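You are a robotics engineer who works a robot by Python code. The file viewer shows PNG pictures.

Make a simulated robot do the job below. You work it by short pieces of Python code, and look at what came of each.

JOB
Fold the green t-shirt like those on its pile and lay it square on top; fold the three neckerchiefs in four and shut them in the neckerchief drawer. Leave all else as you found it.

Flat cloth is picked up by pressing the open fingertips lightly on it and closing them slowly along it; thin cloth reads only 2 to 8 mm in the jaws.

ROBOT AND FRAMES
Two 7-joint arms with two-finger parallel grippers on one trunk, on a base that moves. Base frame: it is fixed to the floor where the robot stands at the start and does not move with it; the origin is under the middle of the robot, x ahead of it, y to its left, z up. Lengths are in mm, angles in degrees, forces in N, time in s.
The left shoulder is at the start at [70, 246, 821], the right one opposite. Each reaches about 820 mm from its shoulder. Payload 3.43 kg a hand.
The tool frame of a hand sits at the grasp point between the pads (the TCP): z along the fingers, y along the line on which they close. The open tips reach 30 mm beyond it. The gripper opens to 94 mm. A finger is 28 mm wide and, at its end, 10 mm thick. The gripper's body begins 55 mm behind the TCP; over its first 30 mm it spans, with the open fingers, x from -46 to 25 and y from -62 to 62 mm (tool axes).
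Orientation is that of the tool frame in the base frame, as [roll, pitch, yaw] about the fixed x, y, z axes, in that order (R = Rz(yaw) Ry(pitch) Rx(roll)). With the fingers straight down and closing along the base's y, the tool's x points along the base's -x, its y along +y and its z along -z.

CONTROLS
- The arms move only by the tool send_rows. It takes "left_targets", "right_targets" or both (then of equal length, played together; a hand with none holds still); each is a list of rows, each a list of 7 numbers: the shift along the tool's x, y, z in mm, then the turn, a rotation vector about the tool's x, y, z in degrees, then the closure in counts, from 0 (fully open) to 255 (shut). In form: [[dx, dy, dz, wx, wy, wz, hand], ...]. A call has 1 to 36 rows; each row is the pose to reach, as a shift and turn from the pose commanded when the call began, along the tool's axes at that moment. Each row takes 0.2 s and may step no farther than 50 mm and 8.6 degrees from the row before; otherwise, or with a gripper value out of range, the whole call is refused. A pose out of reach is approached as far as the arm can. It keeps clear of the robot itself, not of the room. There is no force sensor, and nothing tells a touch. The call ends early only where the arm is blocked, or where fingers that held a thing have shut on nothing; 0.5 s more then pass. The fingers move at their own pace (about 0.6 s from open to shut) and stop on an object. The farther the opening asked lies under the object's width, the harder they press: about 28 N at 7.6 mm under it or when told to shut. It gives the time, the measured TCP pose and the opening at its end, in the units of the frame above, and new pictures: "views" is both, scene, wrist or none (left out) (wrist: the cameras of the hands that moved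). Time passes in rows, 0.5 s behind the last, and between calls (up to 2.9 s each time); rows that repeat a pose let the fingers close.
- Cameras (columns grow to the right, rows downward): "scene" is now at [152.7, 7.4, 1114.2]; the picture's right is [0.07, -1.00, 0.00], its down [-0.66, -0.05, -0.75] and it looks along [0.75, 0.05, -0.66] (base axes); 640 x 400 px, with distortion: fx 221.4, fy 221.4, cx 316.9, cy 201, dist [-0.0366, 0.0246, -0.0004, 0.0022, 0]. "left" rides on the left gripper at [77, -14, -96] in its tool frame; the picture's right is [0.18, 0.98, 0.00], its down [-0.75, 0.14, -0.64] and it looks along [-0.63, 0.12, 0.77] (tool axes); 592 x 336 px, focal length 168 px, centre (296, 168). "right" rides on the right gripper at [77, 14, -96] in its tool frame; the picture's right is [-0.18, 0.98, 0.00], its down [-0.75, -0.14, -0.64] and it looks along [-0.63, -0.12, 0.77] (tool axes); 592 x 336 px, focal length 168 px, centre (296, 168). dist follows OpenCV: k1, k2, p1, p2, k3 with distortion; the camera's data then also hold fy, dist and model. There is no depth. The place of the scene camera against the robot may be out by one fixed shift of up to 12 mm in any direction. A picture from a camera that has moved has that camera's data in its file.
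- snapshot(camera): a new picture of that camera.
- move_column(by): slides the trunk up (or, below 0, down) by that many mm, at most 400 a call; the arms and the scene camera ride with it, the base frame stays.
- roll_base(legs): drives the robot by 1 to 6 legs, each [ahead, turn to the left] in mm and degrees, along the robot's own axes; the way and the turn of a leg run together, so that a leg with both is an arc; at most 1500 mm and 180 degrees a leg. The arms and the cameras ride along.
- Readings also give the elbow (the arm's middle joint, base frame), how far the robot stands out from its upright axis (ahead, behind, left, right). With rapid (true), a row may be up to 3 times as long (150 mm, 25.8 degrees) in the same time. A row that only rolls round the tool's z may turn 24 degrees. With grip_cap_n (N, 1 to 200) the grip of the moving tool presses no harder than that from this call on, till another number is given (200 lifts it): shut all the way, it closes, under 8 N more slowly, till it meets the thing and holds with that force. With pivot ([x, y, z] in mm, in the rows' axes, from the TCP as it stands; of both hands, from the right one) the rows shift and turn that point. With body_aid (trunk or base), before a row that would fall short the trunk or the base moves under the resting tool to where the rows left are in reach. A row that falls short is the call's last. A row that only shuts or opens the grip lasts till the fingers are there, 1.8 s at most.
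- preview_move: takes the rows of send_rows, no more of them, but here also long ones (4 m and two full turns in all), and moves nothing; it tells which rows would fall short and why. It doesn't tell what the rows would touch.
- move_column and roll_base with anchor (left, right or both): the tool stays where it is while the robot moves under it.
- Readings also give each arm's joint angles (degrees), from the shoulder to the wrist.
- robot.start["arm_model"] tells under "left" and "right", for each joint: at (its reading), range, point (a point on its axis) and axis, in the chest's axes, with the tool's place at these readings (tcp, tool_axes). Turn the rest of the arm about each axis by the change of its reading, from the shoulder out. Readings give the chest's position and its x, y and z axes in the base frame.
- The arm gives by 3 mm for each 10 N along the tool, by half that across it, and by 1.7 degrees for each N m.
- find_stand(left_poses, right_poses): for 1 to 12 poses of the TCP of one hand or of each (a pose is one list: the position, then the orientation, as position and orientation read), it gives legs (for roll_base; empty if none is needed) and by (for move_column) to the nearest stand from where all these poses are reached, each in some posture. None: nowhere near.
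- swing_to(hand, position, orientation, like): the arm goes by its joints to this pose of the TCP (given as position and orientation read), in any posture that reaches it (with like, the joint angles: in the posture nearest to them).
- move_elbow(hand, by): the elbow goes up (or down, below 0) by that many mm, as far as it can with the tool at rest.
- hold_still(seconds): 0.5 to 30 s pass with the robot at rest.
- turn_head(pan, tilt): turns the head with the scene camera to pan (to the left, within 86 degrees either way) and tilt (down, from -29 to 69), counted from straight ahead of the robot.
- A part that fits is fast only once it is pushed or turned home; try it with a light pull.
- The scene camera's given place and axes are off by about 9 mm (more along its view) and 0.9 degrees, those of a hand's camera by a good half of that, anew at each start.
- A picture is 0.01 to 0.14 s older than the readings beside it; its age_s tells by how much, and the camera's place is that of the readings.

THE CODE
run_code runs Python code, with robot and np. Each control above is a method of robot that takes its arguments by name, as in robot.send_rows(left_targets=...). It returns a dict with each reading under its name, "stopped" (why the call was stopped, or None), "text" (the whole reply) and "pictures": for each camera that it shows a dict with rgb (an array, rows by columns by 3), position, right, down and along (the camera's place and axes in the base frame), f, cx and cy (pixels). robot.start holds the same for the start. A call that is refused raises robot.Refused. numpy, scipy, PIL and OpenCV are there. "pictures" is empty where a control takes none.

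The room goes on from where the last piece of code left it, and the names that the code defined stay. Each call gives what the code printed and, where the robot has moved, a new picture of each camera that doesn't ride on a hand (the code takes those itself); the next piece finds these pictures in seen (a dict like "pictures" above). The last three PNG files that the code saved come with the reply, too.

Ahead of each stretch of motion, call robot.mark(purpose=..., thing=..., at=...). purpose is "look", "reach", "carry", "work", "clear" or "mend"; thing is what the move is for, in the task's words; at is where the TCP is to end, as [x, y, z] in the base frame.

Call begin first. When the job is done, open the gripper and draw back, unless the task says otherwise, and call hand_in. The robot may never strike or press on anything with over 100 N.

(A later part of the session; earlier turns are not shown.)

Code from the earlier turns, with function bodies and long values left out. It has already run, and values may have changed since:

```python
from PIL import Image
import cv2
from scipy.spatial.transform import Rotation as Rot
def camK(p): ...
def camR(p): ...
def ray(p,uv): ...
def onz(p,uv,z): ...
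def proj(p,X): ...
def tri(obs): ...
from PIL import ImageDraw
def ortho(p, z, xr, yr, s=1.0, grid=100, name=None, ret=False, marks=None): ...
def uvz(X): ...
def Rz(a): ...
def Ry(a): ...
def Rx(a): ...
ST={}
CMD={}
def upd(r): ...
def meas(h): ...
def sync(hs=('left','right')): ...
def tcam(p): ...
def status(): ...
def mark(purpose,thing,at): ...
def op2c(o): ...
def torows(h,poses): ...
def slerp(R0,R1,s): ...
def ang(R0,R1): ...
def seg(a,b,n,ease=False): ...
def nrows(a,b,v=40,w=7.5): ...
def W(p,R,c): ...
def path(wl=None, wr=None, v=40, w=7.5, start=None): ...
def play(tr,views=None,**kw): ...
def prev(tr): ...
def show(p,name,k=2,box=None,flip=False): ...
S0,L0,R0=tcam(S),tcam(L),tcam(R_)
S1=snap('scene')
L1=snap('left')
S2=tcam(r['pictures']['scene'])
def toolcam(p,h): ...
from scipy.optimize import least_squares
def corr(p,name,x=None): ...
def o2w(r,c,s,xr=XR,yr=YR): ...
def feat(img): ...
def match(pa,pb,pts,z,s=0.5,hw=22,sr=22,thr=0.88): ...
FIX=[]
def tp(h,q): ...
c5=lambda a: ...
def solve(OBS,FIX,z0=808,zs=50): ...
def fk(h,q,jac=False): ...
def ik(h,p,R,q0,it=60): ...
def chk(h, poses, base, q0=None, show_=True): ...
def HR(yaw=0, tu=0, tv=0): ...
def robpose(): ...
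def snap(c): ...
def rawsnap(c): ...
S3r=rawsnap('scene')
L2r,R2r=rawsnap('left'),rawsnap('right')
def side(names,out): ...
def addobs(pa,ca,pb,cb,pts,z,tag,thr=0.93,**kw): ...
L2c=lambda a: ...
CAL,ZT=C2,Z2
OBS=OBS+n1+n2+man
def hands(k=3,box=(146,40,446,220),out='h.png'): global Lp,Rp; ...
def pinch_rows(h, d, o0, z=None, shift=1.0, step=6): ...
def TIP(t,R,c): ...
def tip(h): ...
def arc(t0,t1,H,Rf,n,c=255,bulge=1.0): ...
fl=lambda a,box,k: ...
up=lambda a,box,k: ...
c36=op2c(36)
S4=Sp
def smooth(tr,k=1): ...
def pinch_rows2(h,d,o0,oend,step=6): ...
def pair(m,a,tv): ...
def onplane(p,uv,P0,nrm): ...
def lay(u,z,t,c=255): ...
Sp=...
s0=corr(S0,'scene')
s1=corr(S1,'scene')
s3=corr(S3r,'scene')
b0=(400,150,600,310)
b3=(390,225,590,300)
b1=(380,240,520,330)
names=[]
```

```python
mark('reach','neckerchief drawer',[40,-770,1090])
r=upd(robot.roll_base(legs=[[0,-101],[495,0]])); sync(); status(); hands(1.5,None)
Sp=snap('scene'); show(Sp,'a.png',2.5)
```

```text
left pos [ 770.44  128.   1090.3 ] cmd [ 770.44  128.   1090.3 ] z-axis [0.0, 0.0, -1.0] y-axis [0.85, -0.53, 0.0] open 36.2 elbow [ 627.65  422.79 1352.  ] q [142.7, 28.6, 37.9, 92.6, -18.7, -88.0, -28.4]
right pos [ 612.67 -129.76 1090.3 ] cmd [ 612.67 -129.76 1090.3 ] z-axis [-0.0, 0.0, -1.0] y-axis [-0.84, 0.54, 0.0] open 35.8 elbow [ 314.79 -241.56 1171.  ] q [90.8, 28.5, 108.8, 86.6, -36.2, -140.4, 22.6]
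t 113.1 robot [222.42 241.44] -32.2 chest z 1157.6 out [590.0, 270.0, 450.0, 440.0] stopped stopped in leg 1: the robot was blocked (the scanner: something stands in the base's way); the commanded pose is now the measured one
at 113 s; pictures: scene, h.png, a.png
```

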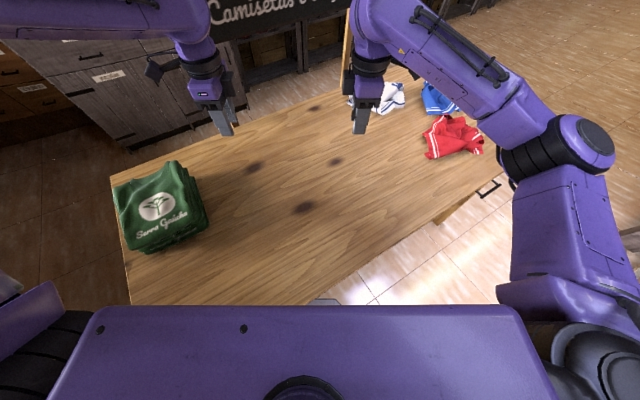

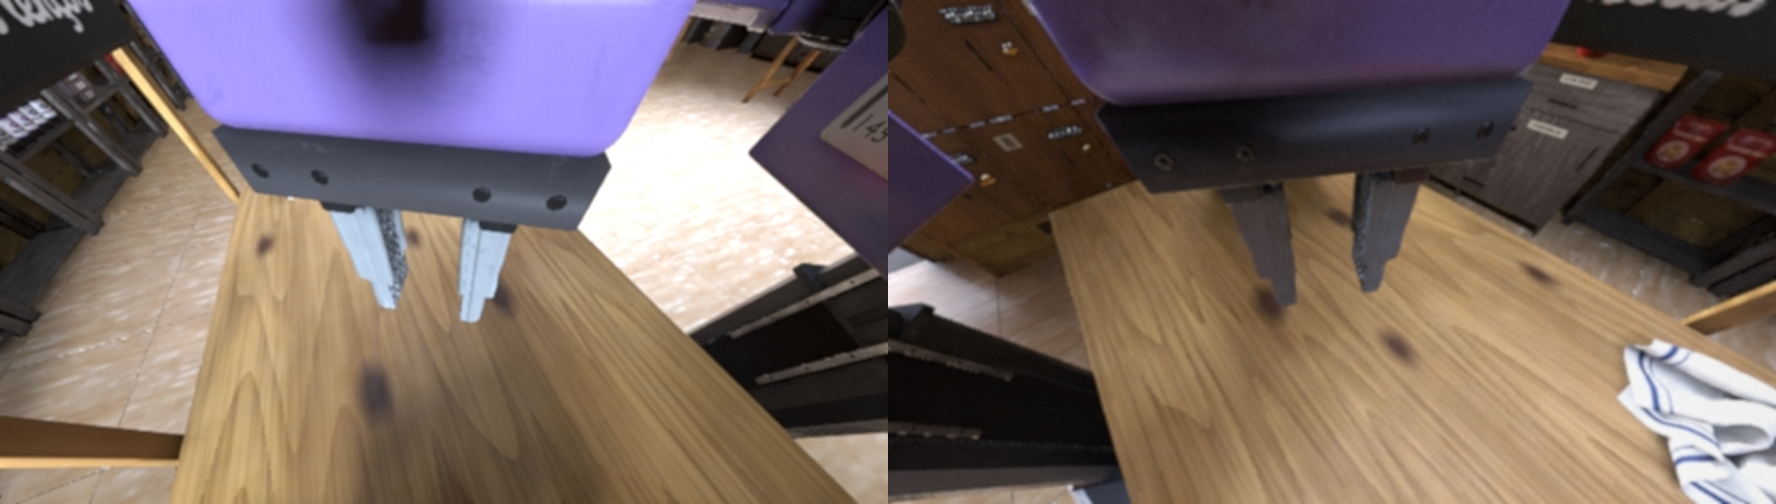

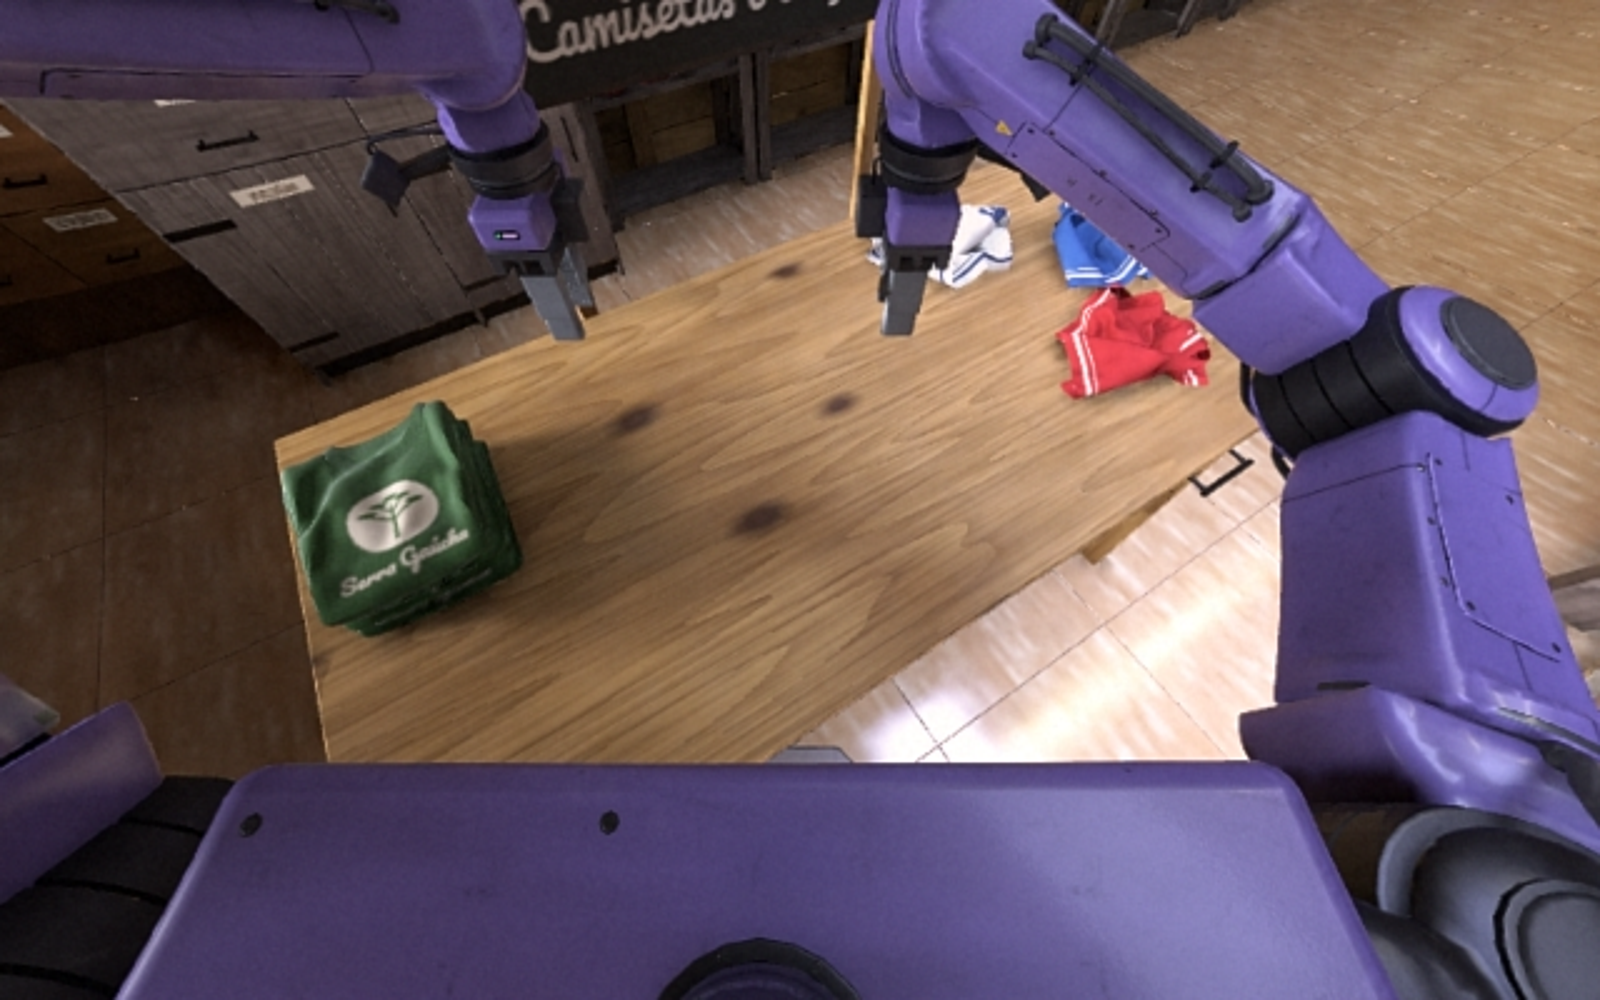

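```python
print(r['text'])
ortho(corr(L2r,'left'),230,(-400,500),(-650,350),0.9,name='o.png',grid=100)
```

```text
t: 113.1
left_position: [655.5, 424.6, 1090.3]
left_orientation: [180.0, -0.1, 81.5]
left_opening: 36.2
left_joint angles: [142.7, 28.6, 37.9, 92.6, -18.7, -88.0, -28.4]
left_elbow: [407.0, 638.0, 1352.0]
right_position: [613.6, 125.3, 1090.3]
right_orientation: [180.0, 0.0, -98.9]
right_opening: 35.8
right_joint angles: [90.8, 28.5, 108.8, 86.6, -36.2, -140.4, 22.6]
right_elbow: [385.0, -96.0, 1171.0]
trunk travel left (down, up): [-738.0, 102.0]
robot x, y, heading: [107.7, 310.1, -8.7]
stands out: [590.0, 270.0, 450.0, 440.0]
chest position: [106.0, 310.8, 1157.6]
chest axes: [[0.9886, -0.1506, -0.0002], [0.1506, 0.9886, 0.0], [0.0002, 0.0, 1.0]]
head pan, tilt: [0.1, 59.9]
stopped in leg 1: the robot was blocked (the scanner: something stands in the base's way); the commanded pose is now the measured one
at 113 s; pictures: o.png
```

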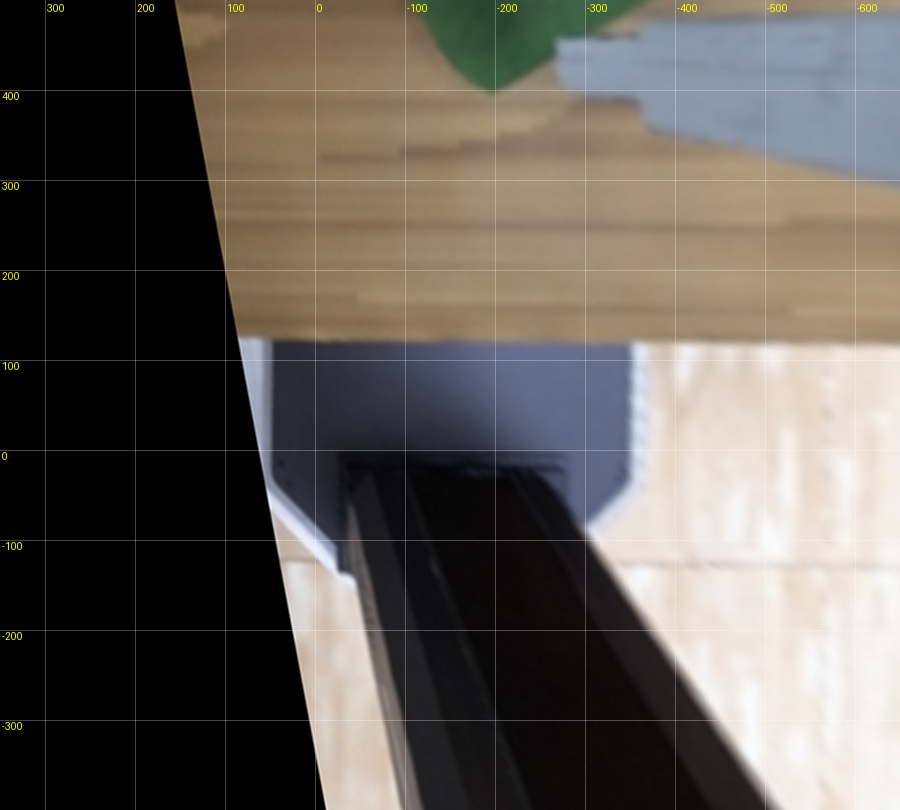

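```python
mark('mend','clear the table leg, go to neckerchief drawer',[80,-775,1090])
r=upd(robot.roll_base(legs=[[-190,0],[0,-45.5],[603,0],[0,-12]])); sync(); status(); hands(1.5,None)
Sp=snap('scene'); show(Sp,'a.png',2.5)
```

```text
left pos [ 417.54 -777.15 1090.8 ] cmd [ 417.54 -777.15 1090.8 ] z-axis [0.0, 0.0, -1.0] y-axis [0.04, -1.0, 0.0] open 36.2 elbow [ 582.65 -493.24 1353.  ] q [142.7, 28.5, 37.8, 92.5, -18.6, -88.0, -28.5]
right pos [ 115.59 -791.22 1090.4 ] cmd [ 115.59 -791.22 1090.4 ] z-axis [0.0, 0.0, -1.0] y-axis [-0.03, 1.0, -0.0] open 35.8 elbow [-143.04 -607.34 1171.  ] q [90.9, 28.5, 108.6, 86.5, -36.3, -140.2, 22.4]
t 121.0 robot [ 206.06 -257.63] -88.0 chest z 1157.6 out [590.0, 270.0, 450.0, 440.0] stopped None
at 121 s; pictures: scene, h.png, a.png
```

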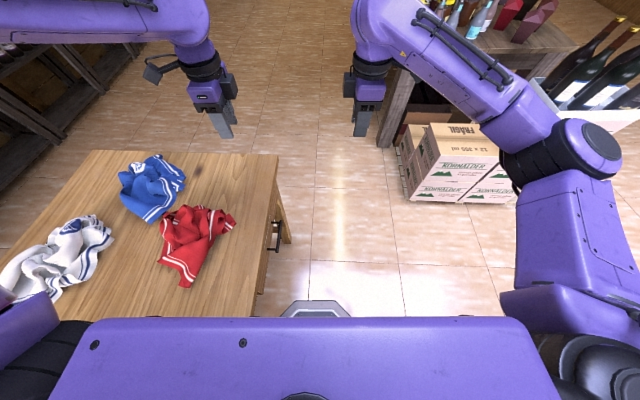

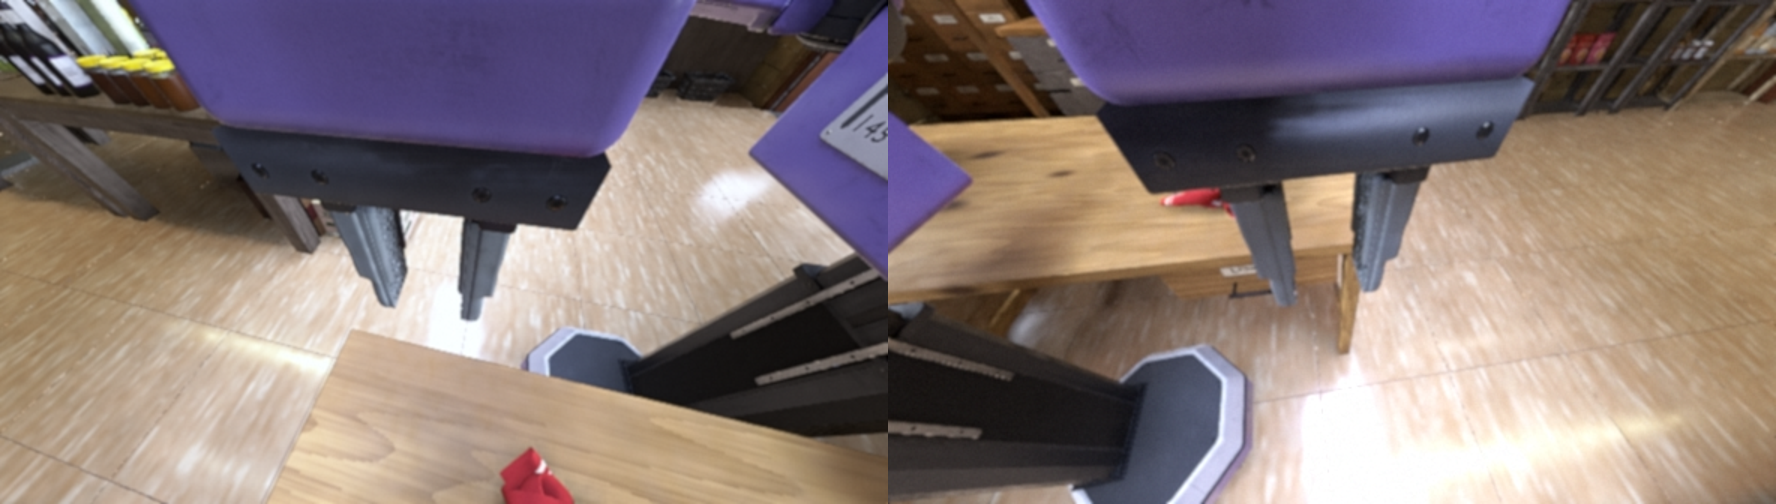

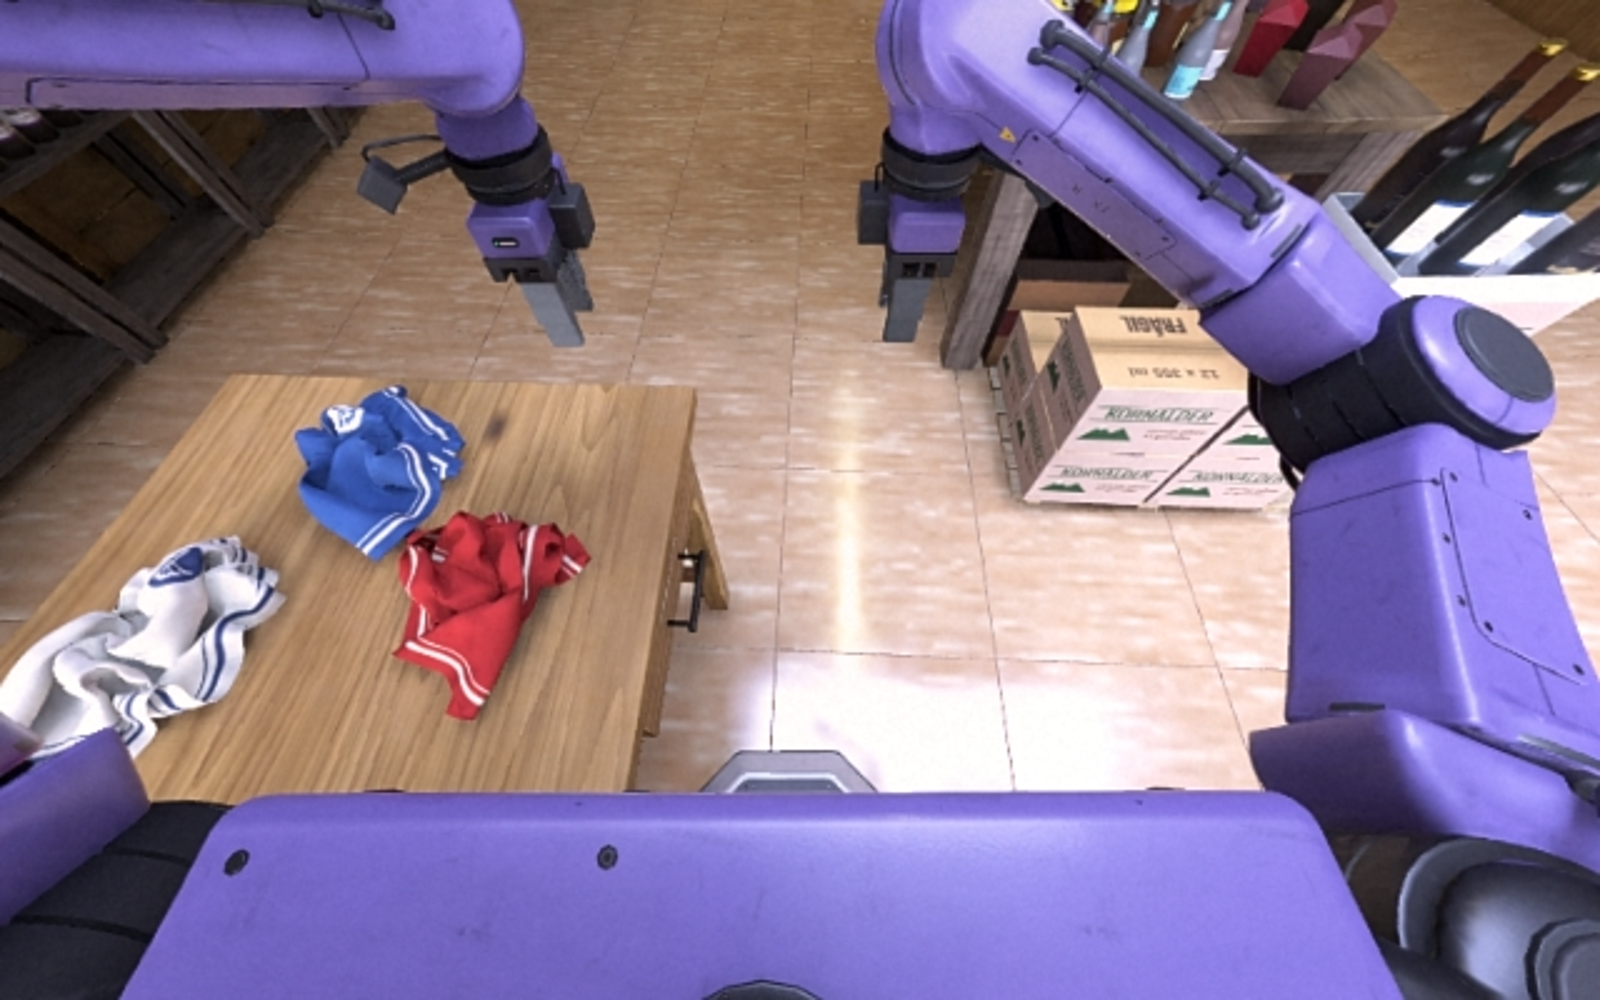

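```python
print(ST['head pan, tilt'],Sp['along'])
S6=Sp
print('boxes',onz(Sp,(410,202),0),onz(Sp,(510,204),0),onz(Sp,(410,198),140), [onz(Sp,(558,111),z) for z in(800,900,1000)],[onz(Sp,(622,19),z) for z in(1000,1100,1200)])
print('table corner',onz(Sp,(278,156),800.4),onz(Sp,(252,316),800.4))
ortho(Sp,690,(200,500),(-850,-450),2,name='t1.png',grid=50);ortho(Rp,690,(200,500),(-850,-450),2,name='t2.png',grid=50);side(['t1.png','t2.png'],'o.png')
ortho(Sp,820,(420,1100),(-960,-360),1.5,name='o2.png',grid=50)
```

```text
[0.1, 59.9] [ 0.02 -0.5  -0.87]
boxes [ -464.79 -1205.66     0.  ] [-1206.22 -1210.82     0.  ] [ -405.12 -1154.76   140.  ] [array([ -795.49, -1202.02,   800.  ]), array([ -636.01, -1068.35,   900.  ]), array([-476.54, -934.68, 1000.  ])] [array([ -927.79, -1451.61,  1000.  ]), array([ -661.79, -1195.91,  1100.  ]), array([-395.79, -940.21, 1200.  ])]
table corner [ 361.35 -917.46  800.4 ] [ 364.83 -388.94  800.4 ]
at 121 s; pictures: o.png, o2.png
```

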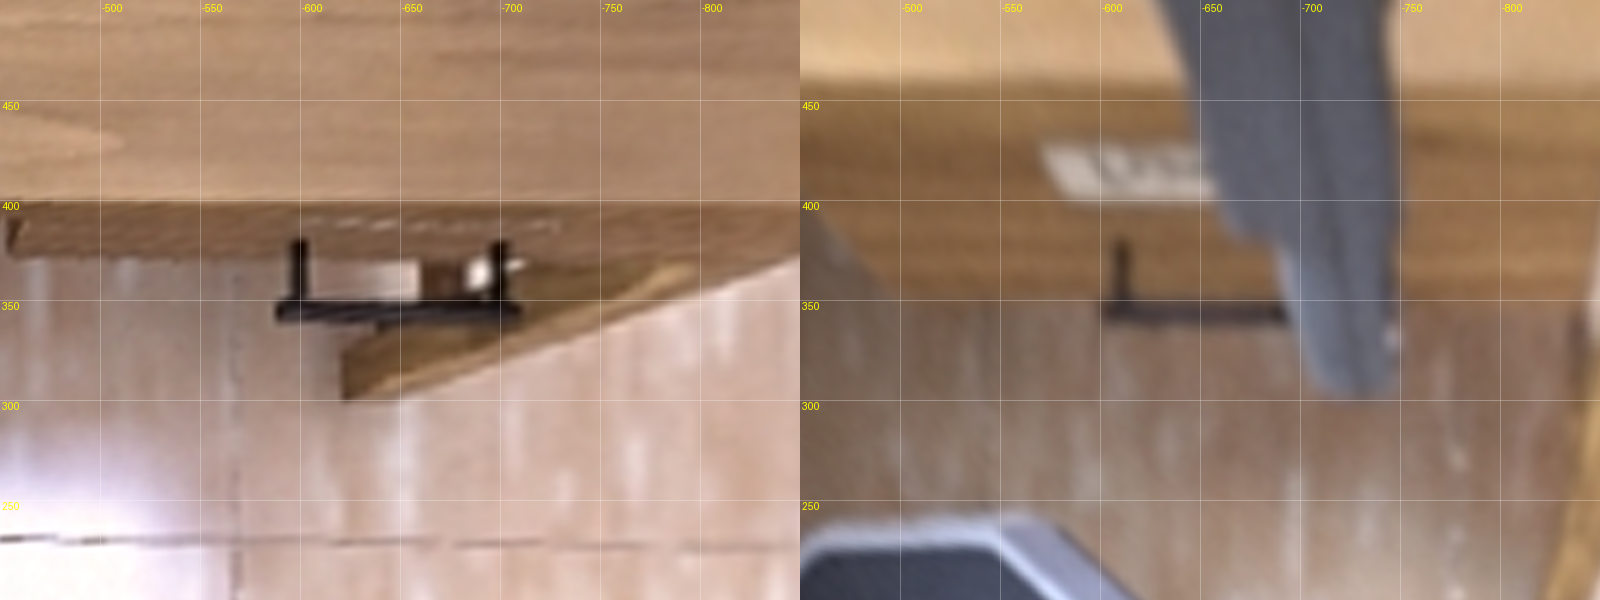

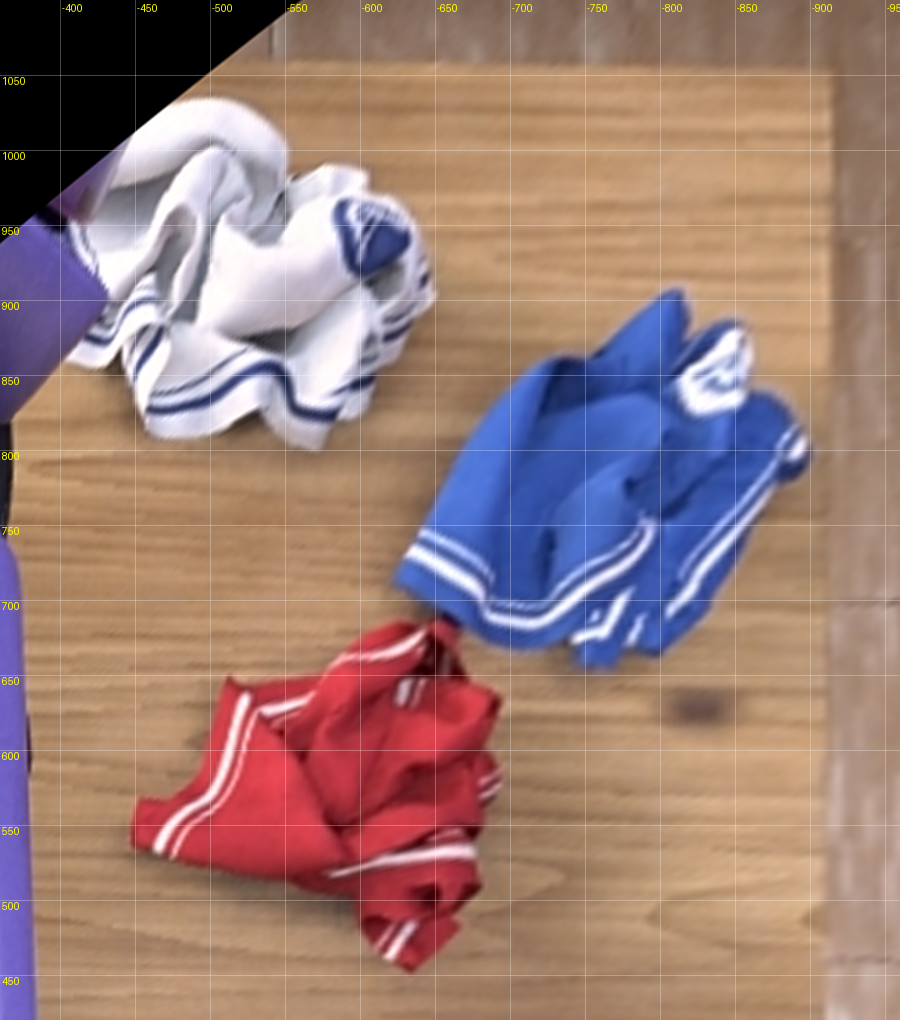

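```python
S6r=rawsnap('scene'); R6r=rawsnap('right'); L6r=rawsnap('left')
im=Image.fromarray(S6r['rgb']).crop((200,100,400,160)).resize((1600,480),Image.BICUBIC); d=ImageDraw.Draw(im)
for h in('left','right'):
    t,R=meas(h); o=ST[h+'_opening']/2
    for s in(-1,1):
        q=np.array([[x,s*y,30] for x,y in[(-14,o),(14,o),(14,o+10),(-14,o+10),(-14,o)]])
        uv=(proj(corr(S6r,'scene'),q@R.T+t)+.5-[200,100])*8; d.line([tuple(a) for a in uv],fill=(255,0,0))
im.save('a.png')
for nm,p in(('S2',S2),('S3',S3r),('S6',S6r)):
    g=p['rgb'].astype(float).sum(2); out=[]
    for (x0,x1) in((85,120),(235,260)):
        w=g[312:355,x0:x1]; w=cv2.GaussianBlur(w,(0,0),1.5)-cv2.GaussianBlur(w,(0,0),5); 
        w[:6]=0; w[:,:5]=0
        a,b=np.unravel_index(w.argmin(),w.shape); out.append((x0+b,312+a))
    print(nm,out)
```

```text
S2 [(np.int64(101), np.int64(328)), (np.int64(244), np.int64(327))]
S3 [(np.int64(108), np.int64(322)), (np.int64(248), np.int64(323))]
S6 [(np.int64(94), np.int64(344)), (np.int64(242), np.int64(343))]
at 121 s; pictures: a.png
```

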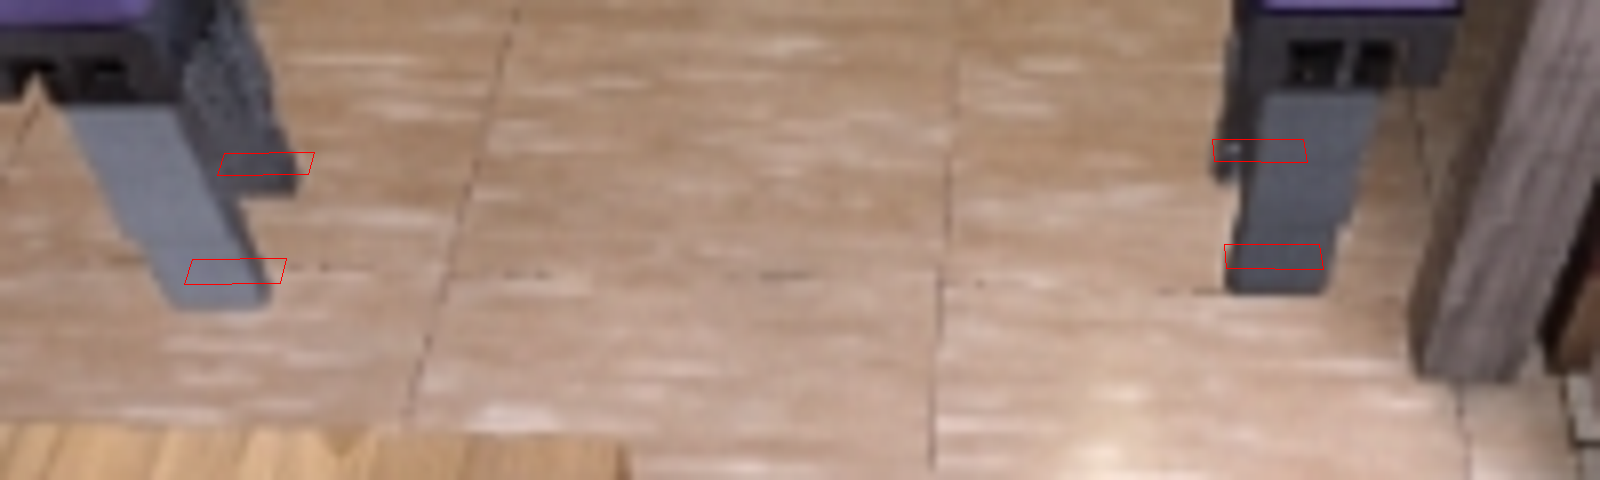

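```python
SW=np.zeros(3)
def corr(p,name,x=None,sw=None):
    x=CAL[name] if x is None else x
    R=camR(p); Rn=Rot.from_rotvec(x[3:6],degrees=True).as_matrix()@R
    q=dict(p); q['position']=p['position']+R.T@x[:3]
    if name=='scene': q['position']=q['position']+(SW if sw is None else sw)
    q['right'],q['down'],q['along']=Rn
    return q
b8=(200,100,400,160)
def nearouter(h):
    t,R=meas(h); o=ST[h+'_opening']/2+9
    P_=[t+R@np.array([0,s*o,30]) for s in(-1,1)]; return max(P_,key=lambda p:p[1])
FIX2=FIX+[('scene',S6r,np.array(up((220,311),b8,8)),nearouter('left')),('scene',S6r,np.array(up((1274,296),b8,8)),nearouter('right'))]
SCR=[(S2,-23.4,[(101.5,328),(244.3,326.6)]),(S3r,-0.9,[(108,322.4),(248.4,322.6)]),(S6r,-88.0,[(94,344.3),(242.3,343)])]
def solve2(OBS,FIX):
    def un(x): return {'scene':x[:6],'left':x[6:12],'right':x[12:18]},x[18],np.r_[x[19:21],0]
    def res(x):
        C,z,sw=un(x); out=[]; cc=lambda p,n:corr(p,n,C[n],sw)
        for o in OBS:
            X=onz(cc(o[1],o[0]),o[2],z); out+=list((proj(cc(o[4],o[3]),X)[0]-o[5])/0.5)
        for cn,p,uv,X in FIX: out+=list((proj(cc(p,cn),X)[0]-uv)/1.0)
        for p,hd,uvs in SCR:
            for k in(0,1): out+=list((proj(cc(p,'scene'),p['position']+Rz(hd)@x[21+3*k:24+3*k])[0]-uvs[k])/0.7)
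        out+=list(C['scene']/[7,7,9,.6,.6,.6])+list(C['left']/[4,4,4,.4,.4,.4])+list(C['right']/[4,4,4,.4,.4,.4])+[(z-803.5)/1.0]+list(sw[:2]/10)+[(x[23]-x[26])/2,(x[23]+140)/40]
        return np.array(out)
    s=least_squares(res,np.r_[CAL['scene'],CAL['left'],CAL['right'],803,0,0,0,150,-140,0,50,-140],loss='soft_l1')
    r=res(s.x); print(un(s.x),s.x[21:]); print('obs rms',np.sqrt(np.mean(r[:2*len(OBS)]**2))*.5,r[2*len(OBS):2*len(OBS)+2*len(FIX)+12].round(1))
    return un(s.x)
C3,Z3,SW3=solve2(OBS,FIX2)
for p in(S6r,): 
    q=corr(p,'scene',C3['scene'],SW3); print('corner',onz(q,(278,156),800.4),'posts',onz(q,proj(S6,[378,-599,690])[0],690),onz(q,proj(S6,[344,-650,690])[0],690))
```

```text
({'scene': array([ 2.64, 11.95, -9.37, -0.08, -0.19, -0.2 ]), 'left': array([-6.39,  3.61, -3.98,  0.2 , -0.32, -0.11]), 'right': array([-2.62, -4.24, -1.53, -0.12, -0.05,  0.03])}, np.float64(803.2743870664382), array([-6.4 , -4.37,  0.  ])) [ -18.    119.33 -148.91  -18.2    34.25 -148.92]
obs rms 0.7004380559563017 [-0.3  1.  -1.3 -0.1 -2.5  0.6  1.1 -1.  -1.4  0.8 -2.1  0.6  0.6  0.1  0.9 -1.4 -0.7  0.1  0.6  0.7  0.1  0.9 -1.   0.   0.4 -1.1  0.1 -1.   0.3 -0.8  0.
  0.2 -0.5  0.4  0.  -0.2  0.1  0.3 -0.  -0. ]
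corner [ 360.03 -926.88  800.4 ] posts [ 376.64 -608.49  690.  ] [ 342.66 -659.46  690.  ]
at 121 s; pictures: none, as the robot has not moved
```

```python
CAL,ZT,SW=C3,Z3,SW3
RH=HR(-90.6,65); bar=np.array([343,-660,690.]); c40=op2c(40)
pre=TIP(bar-45*RH[:,2],RH,c40)
tr=smooth(path(None,[TIP([200,-700,860],HR(-55,40),c40),pre],v=38),2)
t=prev(tr);print(len(tr['right']),t)
print(prev(path(None,[TIP([200,-700,860],HR(-55,40),c40),pre,TIP(bar+14*RH[:,2],RH,c40),TIP(bar+14*RH[:,2]+[-330,3,0],RH,c40)],v=38)))
if 'every row' in t:
    mark('reach','neckerchief drawer handle',pre[0])
    r=play(tr); status(); Rp=snap('right'); Sp=snap('scene'); 
    def overlay(p,pts,name,k=2,box=None,flip=False):
        box=box or (0,0,p['rgb'].shape[1],p['rgb'].shape[0])
        im=Image.fromarray(p['rgb']).crop(box); im=im.resize((int(im.width*k),int(im.height*k)),Image.BICUBIC); d=ImageDraw.Draw(im)
        for a in (proj(p,pts)+.5-box[:2])*k:
            if np.isfinite(a).all(): d.ellipse([a[0]-3,a[1]-3,a[0]+3,a[1]+3],outline=(0,255,0))
        (im.rotate(180) if flip else im).save(name)
    hp=[[343,-602,690],[343,-660,690],[342,-720,690],[377,-610,690],[376,-710,690]]
    overlay(Rp,hp,'a.png',2.5,flip=True); overlay(Sp,hp,'b.png',6,(230,180,390,300))
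```

```text
16 every row is in reach
every row is in reach
left pos [ 418.   -777.35 1090.6 ] cmd [ 417.54 -777.15 1090.8 ] z-axis [0.0, 0.0, -1.0] y-axis [0.04, -1.0, 0.0] open 36.2 elbow [ 581.73 -492.84 1353.  ] q [142.7, 28.5, 37.8, 92.5, -18.6, -88.1, -28.5]
right pos [ 275.26 -660.    721.4 ] cmd [ 275.03 -660.    721.7 ] z-axis [0.9, -0.0, -0.43] y-axis [0.43, -0.01, 0.9] open 38.8 elbow [-132.59 -442.86  903.  ] q [18.8, 24.5, 123.0, 85.0, -72.1, -45.8, 22.5]
t 124.8 robot [ 206.06 -257.63] -88.0 chest z 1157.3 out [590.0, 270.0, 450.0, 420.0] stopped None
at 125 s; pictures: scene, a.png, b.png
```

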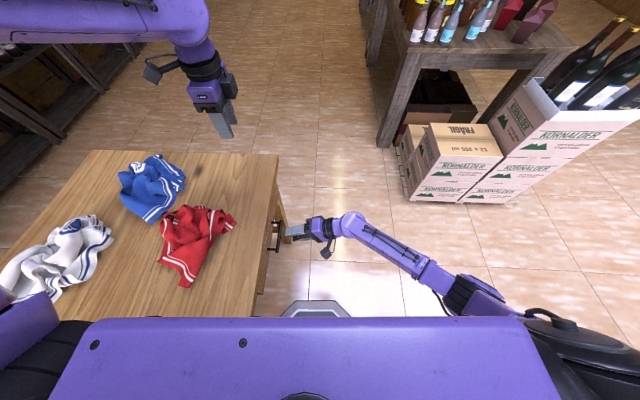

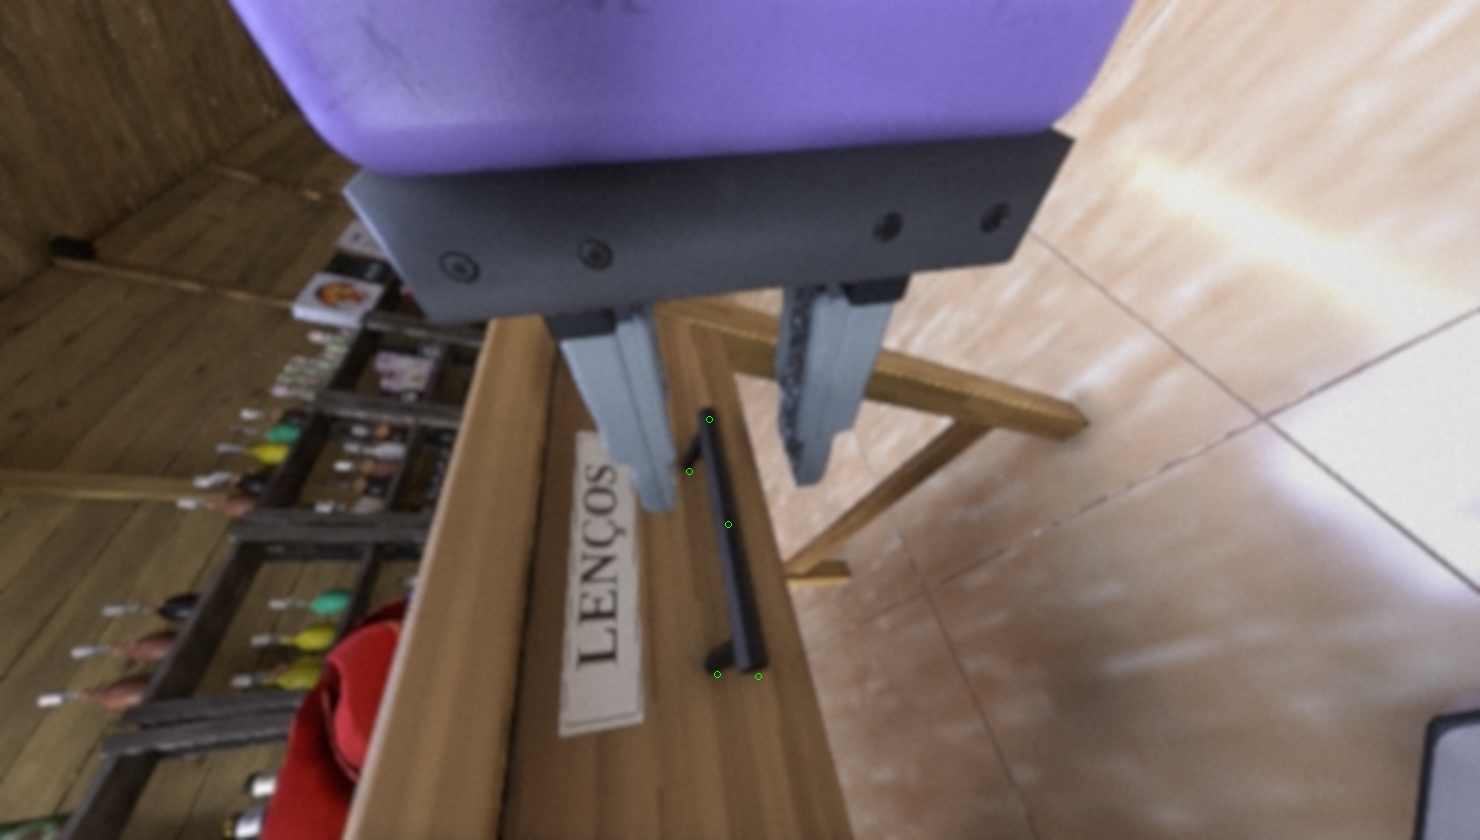

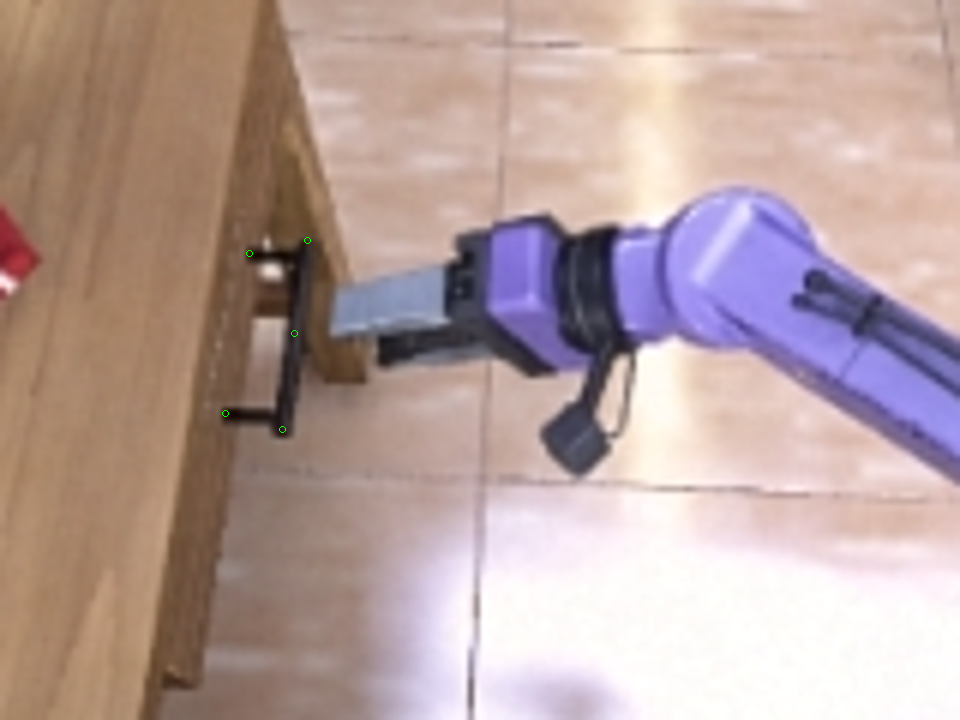

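```python
g=bar+14*RH[:,2]; dd=np.array([-1,0.01,0])
mark('reach','neckerchief drawer handle',g-30*RH[:,2])
r=play(path(None,[TIP(g,RH,c40),TIP(g,RH,255),TIP(g,RH,255)],v=[18,-1,-1])); status()
if 5<ST['right_opening']<20:
    mark('work','open neckerchief drawer',g-30*RH[:,2]+200*dd)
    r=play(path(None,[TIP(g+20*dd,RH,255),TIP(g+200*dd,RH,255)],v=[8,20])); status()
Sp=snap('scene'); show(Sp,'a.png',6,(230,170,410,320))
```

```text
left pos [ 418.07 -776.94 1090.6 ] cmd [ 417.54 -777.15 1090.8 ] z-axis [0.0, 0.0, -1.0] y-axis [0.04, -1.0, 0.0] open 36.2 elbow [ 582.65 -493.24 1353.  ] q [142.7, 28.5, 37.8, 92.6, -18.6, -88.0, -28.5]
right pos [ 329.26 -659.93  698.4 ] cmd [ 328.5  -660.    696.76] z-axis [0.91, -0.0, -0.42] y-axis [0.42, -0.01, 0.91] open 11.0 elbow [ -79.72 -451.67  894.  ] q [20.4, 14.0, 121.2, 73.6, -73.7, -43.6, 18.3]
t 126.6 robot [ 206.06 -257.63] -88.0 chest z 1157.5 out [580.0, 270.0, 450.0, 370.0] stopped None
left pos [ 419.54 -776.82 1090.5 ] cmd [ 417.54 -777.15 1090.8 ] z-axis [0.0, -0.0, -1.0] y-axis [0.04, -1.0, 0.0] open 36.2 elbow [ 581.73 -492.84 1353.  ] q [142.7, 28.5, 37.8, 92.5, -18.6, -88.0, -28.5]
right pos [ 136.28 -657.36  698.3 ] cmd [ 128.5  -658.    696.76] z-axis [0.91, -0.0, -0.41] y-axis [0.41, -0.01, 0.91] open 11.0 elbow [-211.65 -421.57  940.  ] q [16.0, 42.2, 124.3, 85.8, -45.0, -52.2, 1.8]
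t 129.8 robot [ 206.06 -257.63] -88.0 chest z 1157.5 out [580.0, 270.0, 450.0, 500.0] stopped None
at 130 s; pictures: scene, a.png
```

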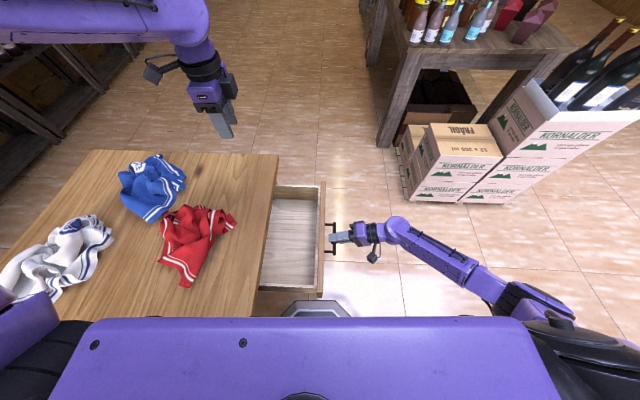

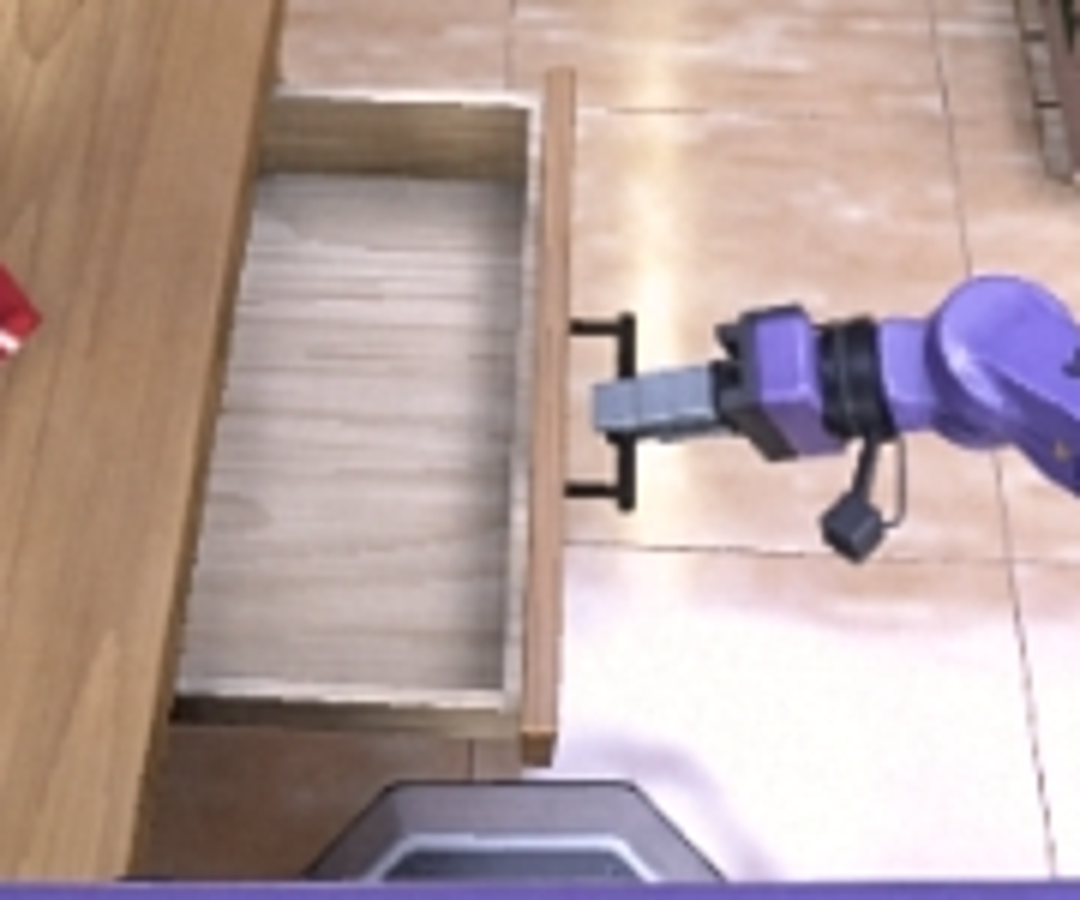

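```python
def pull(to,v=10):
    r=play(path(None,[TIP(g+to*dd,RH,255)],v=v)); lag=meas('right')[0][0]-CMD['right'][0][0]
    print(to,'lag',lag,'open',ST['right_opening'],r['stopped']); return lag
mark('work','open neckerchief drawer',g-30*RH[:,2]+300*dd)
lag=pull(210)
Sp=snap('scene'); show(Sp,'a.png',6,(230,170,410,320))
```

```text
210 lag 7.828815935311269 open 11.0 None
at 131 s; pictures: scene, a.png
```

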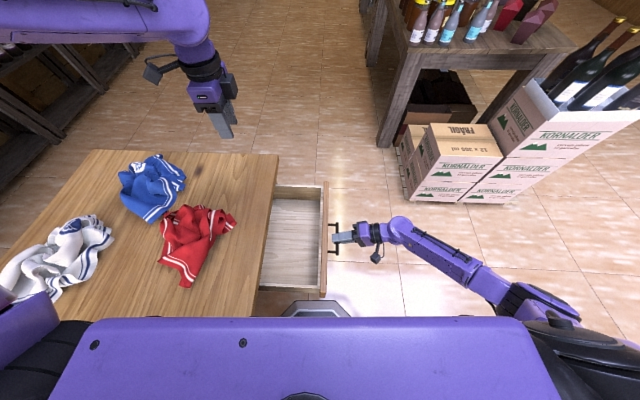

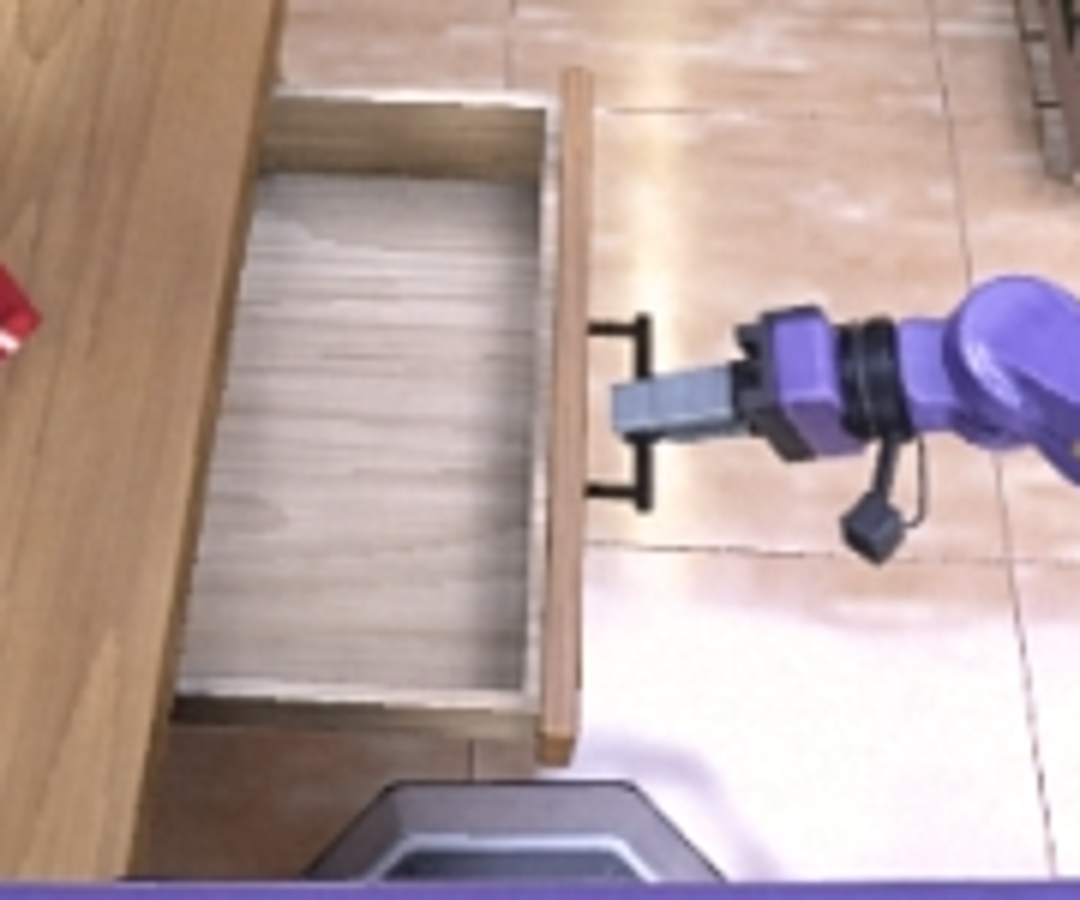

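```python
for to in range(226,355,16):
    lag=pull(to,16)
    if lag>11 or ST['stopped']: break
status(); Sp=snap('scene'); show(Sp,'a.png',6,(230,170,410,320))
```

```text
226 lag 7.967494621951943 open 11.0 None
242 lag 7.699474371946067 open 11.0 None
258 lag 7.563035036271131 open 11.0 None
274 lag 8.148287566450946 open 11.0 None
290 lag 7.341987465467412 open 11.0 None
306 lag 7.703953073877596 open 11.0 None
322 lag 8.014087581741856 open 11.0 None
338 lag 8.376053190152016 open 11.0 None
354 lag 17.952563559381083 open 11.0 None
left pos [ 422.79 -776.38 1090.1 ] cmd [ 417.54 -777.15 1090.8 ] z-axis [-0.0, -0.0, -1.0] y-axis [0.04, -1.0, 0.0] open 36.2 elbow [ 582.74 -493.28 1353.  ] q [142.6, 28.6, 37.8, 92.6, -18.8, -87.8, -28.5]
right pos [  -7.55 -656.11  700.9 ] cmd [ -25.5  -656.46  696.76] z-axis [0.92, 0.01, -0.4] y-axis [0.4, -0.0, 0.92] open 11.0 elbow [-263.21 -412.24  990.  ] q [16.8, 56.3, 123.1, 78.5, -19.6, -68.6, -11.2]
t 139.7 robot [ 206.06 -257.63] -87.9 chest z 1158.5 out [580.0, 270.0, 450.0, 540.0] stopped None
at 140 s; pictures: scene, a.png
```

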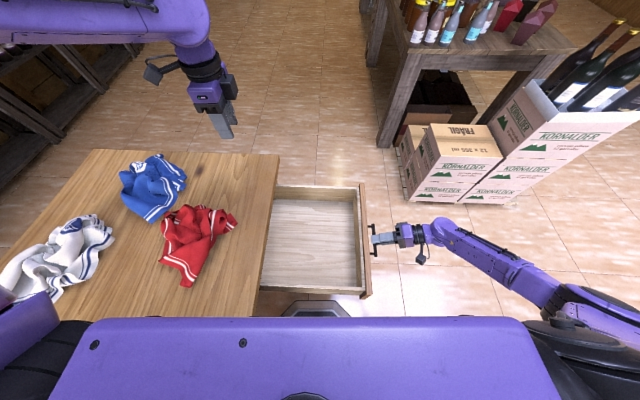

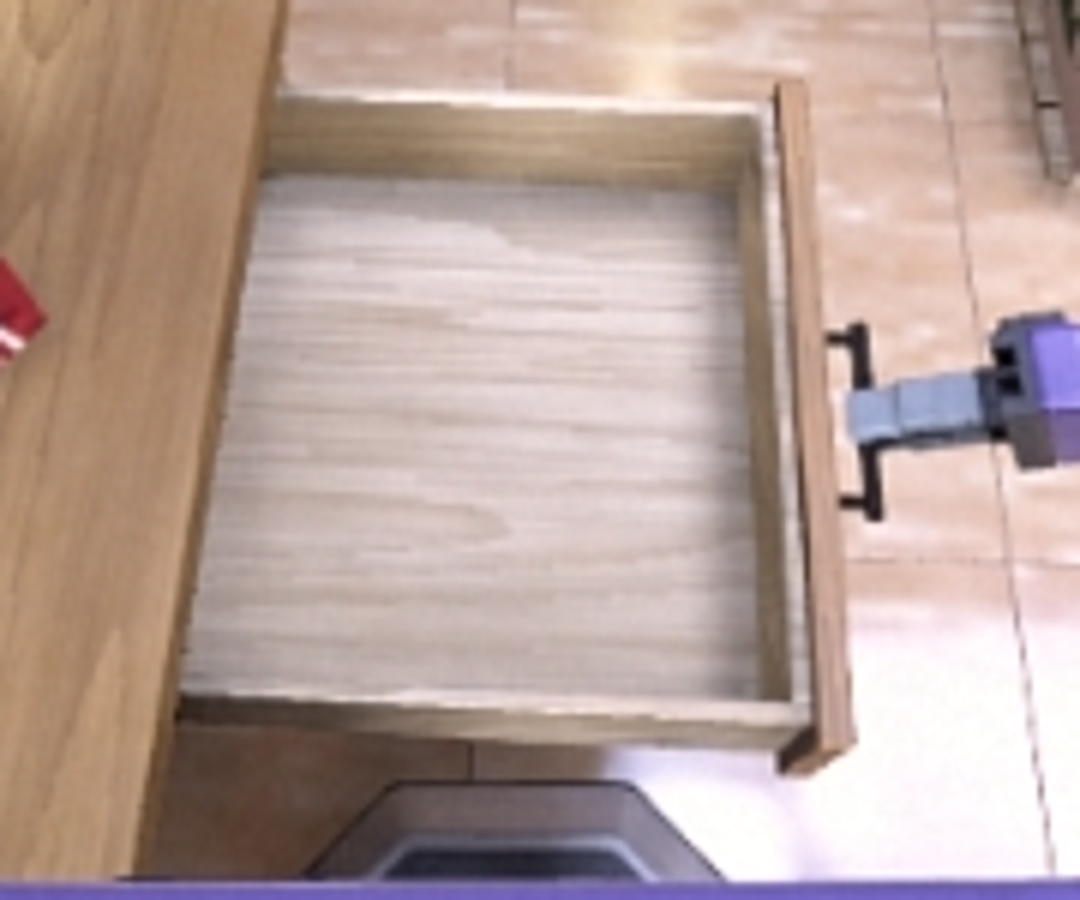

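```python
g2=g+334*dd
tr=path(None,[TIP(g2,RH,255),TIP(g2,RH,c36),TIP(g2-35*RH[:,2],RH,c36),TIP([-10,-680,830],HR(-70,35),c36),TIP([120,-730,1040],HR(-40,0),c36)],v=[-1,-2,20,36,38])
t=prev(tr);print(len(tr['right']),t)
if 'every row' in t:
    mark('clear','neckerchief drawer handle',tr['right'][-1][0])
    r=play(tr); status(); Rp=snap('right'); Sp=snap('scene'); show(Rp,'a.png',2.5,flip=True); show(Sp,'b.png',6,(230,170,410,320)); S7,R7=Sp,Rp
```

```text
17 every row is in reach
left pos [ 417.86 -777.18 1090.6 ] cmd [ 417.54 -777.15 1090.8 ] z-axis [0.0, 0.0, -1.0] y-axis [0.03, -1.0, 0.0] open 36.2 elbow [ 582.65 -493.24 1355.  ] q [142.6, 28.6, 37.7, 92.8, -18.9, -87.6, -28.6]
right pos [ 119.83 -729.81 1070.3 ] cmd [ 120. -730. 1070.] z-axis [-0.0, -0.0, -1.0] y-axis [0.64, 0.76, -0.0] open 36.0 elbow [-173.3  -594.18 1170.  ] q [90.4, 35.1, 105.7, 103.1, -36.8, -133.6, 69.9]
t 144.2 robot [ 206.06 -257.63] -88.0 chest z 1160.1 out [580.0, 270.0, 450.0, 460.0] stopped None
at 144 s; pictures: scene, a.png, b.png
```

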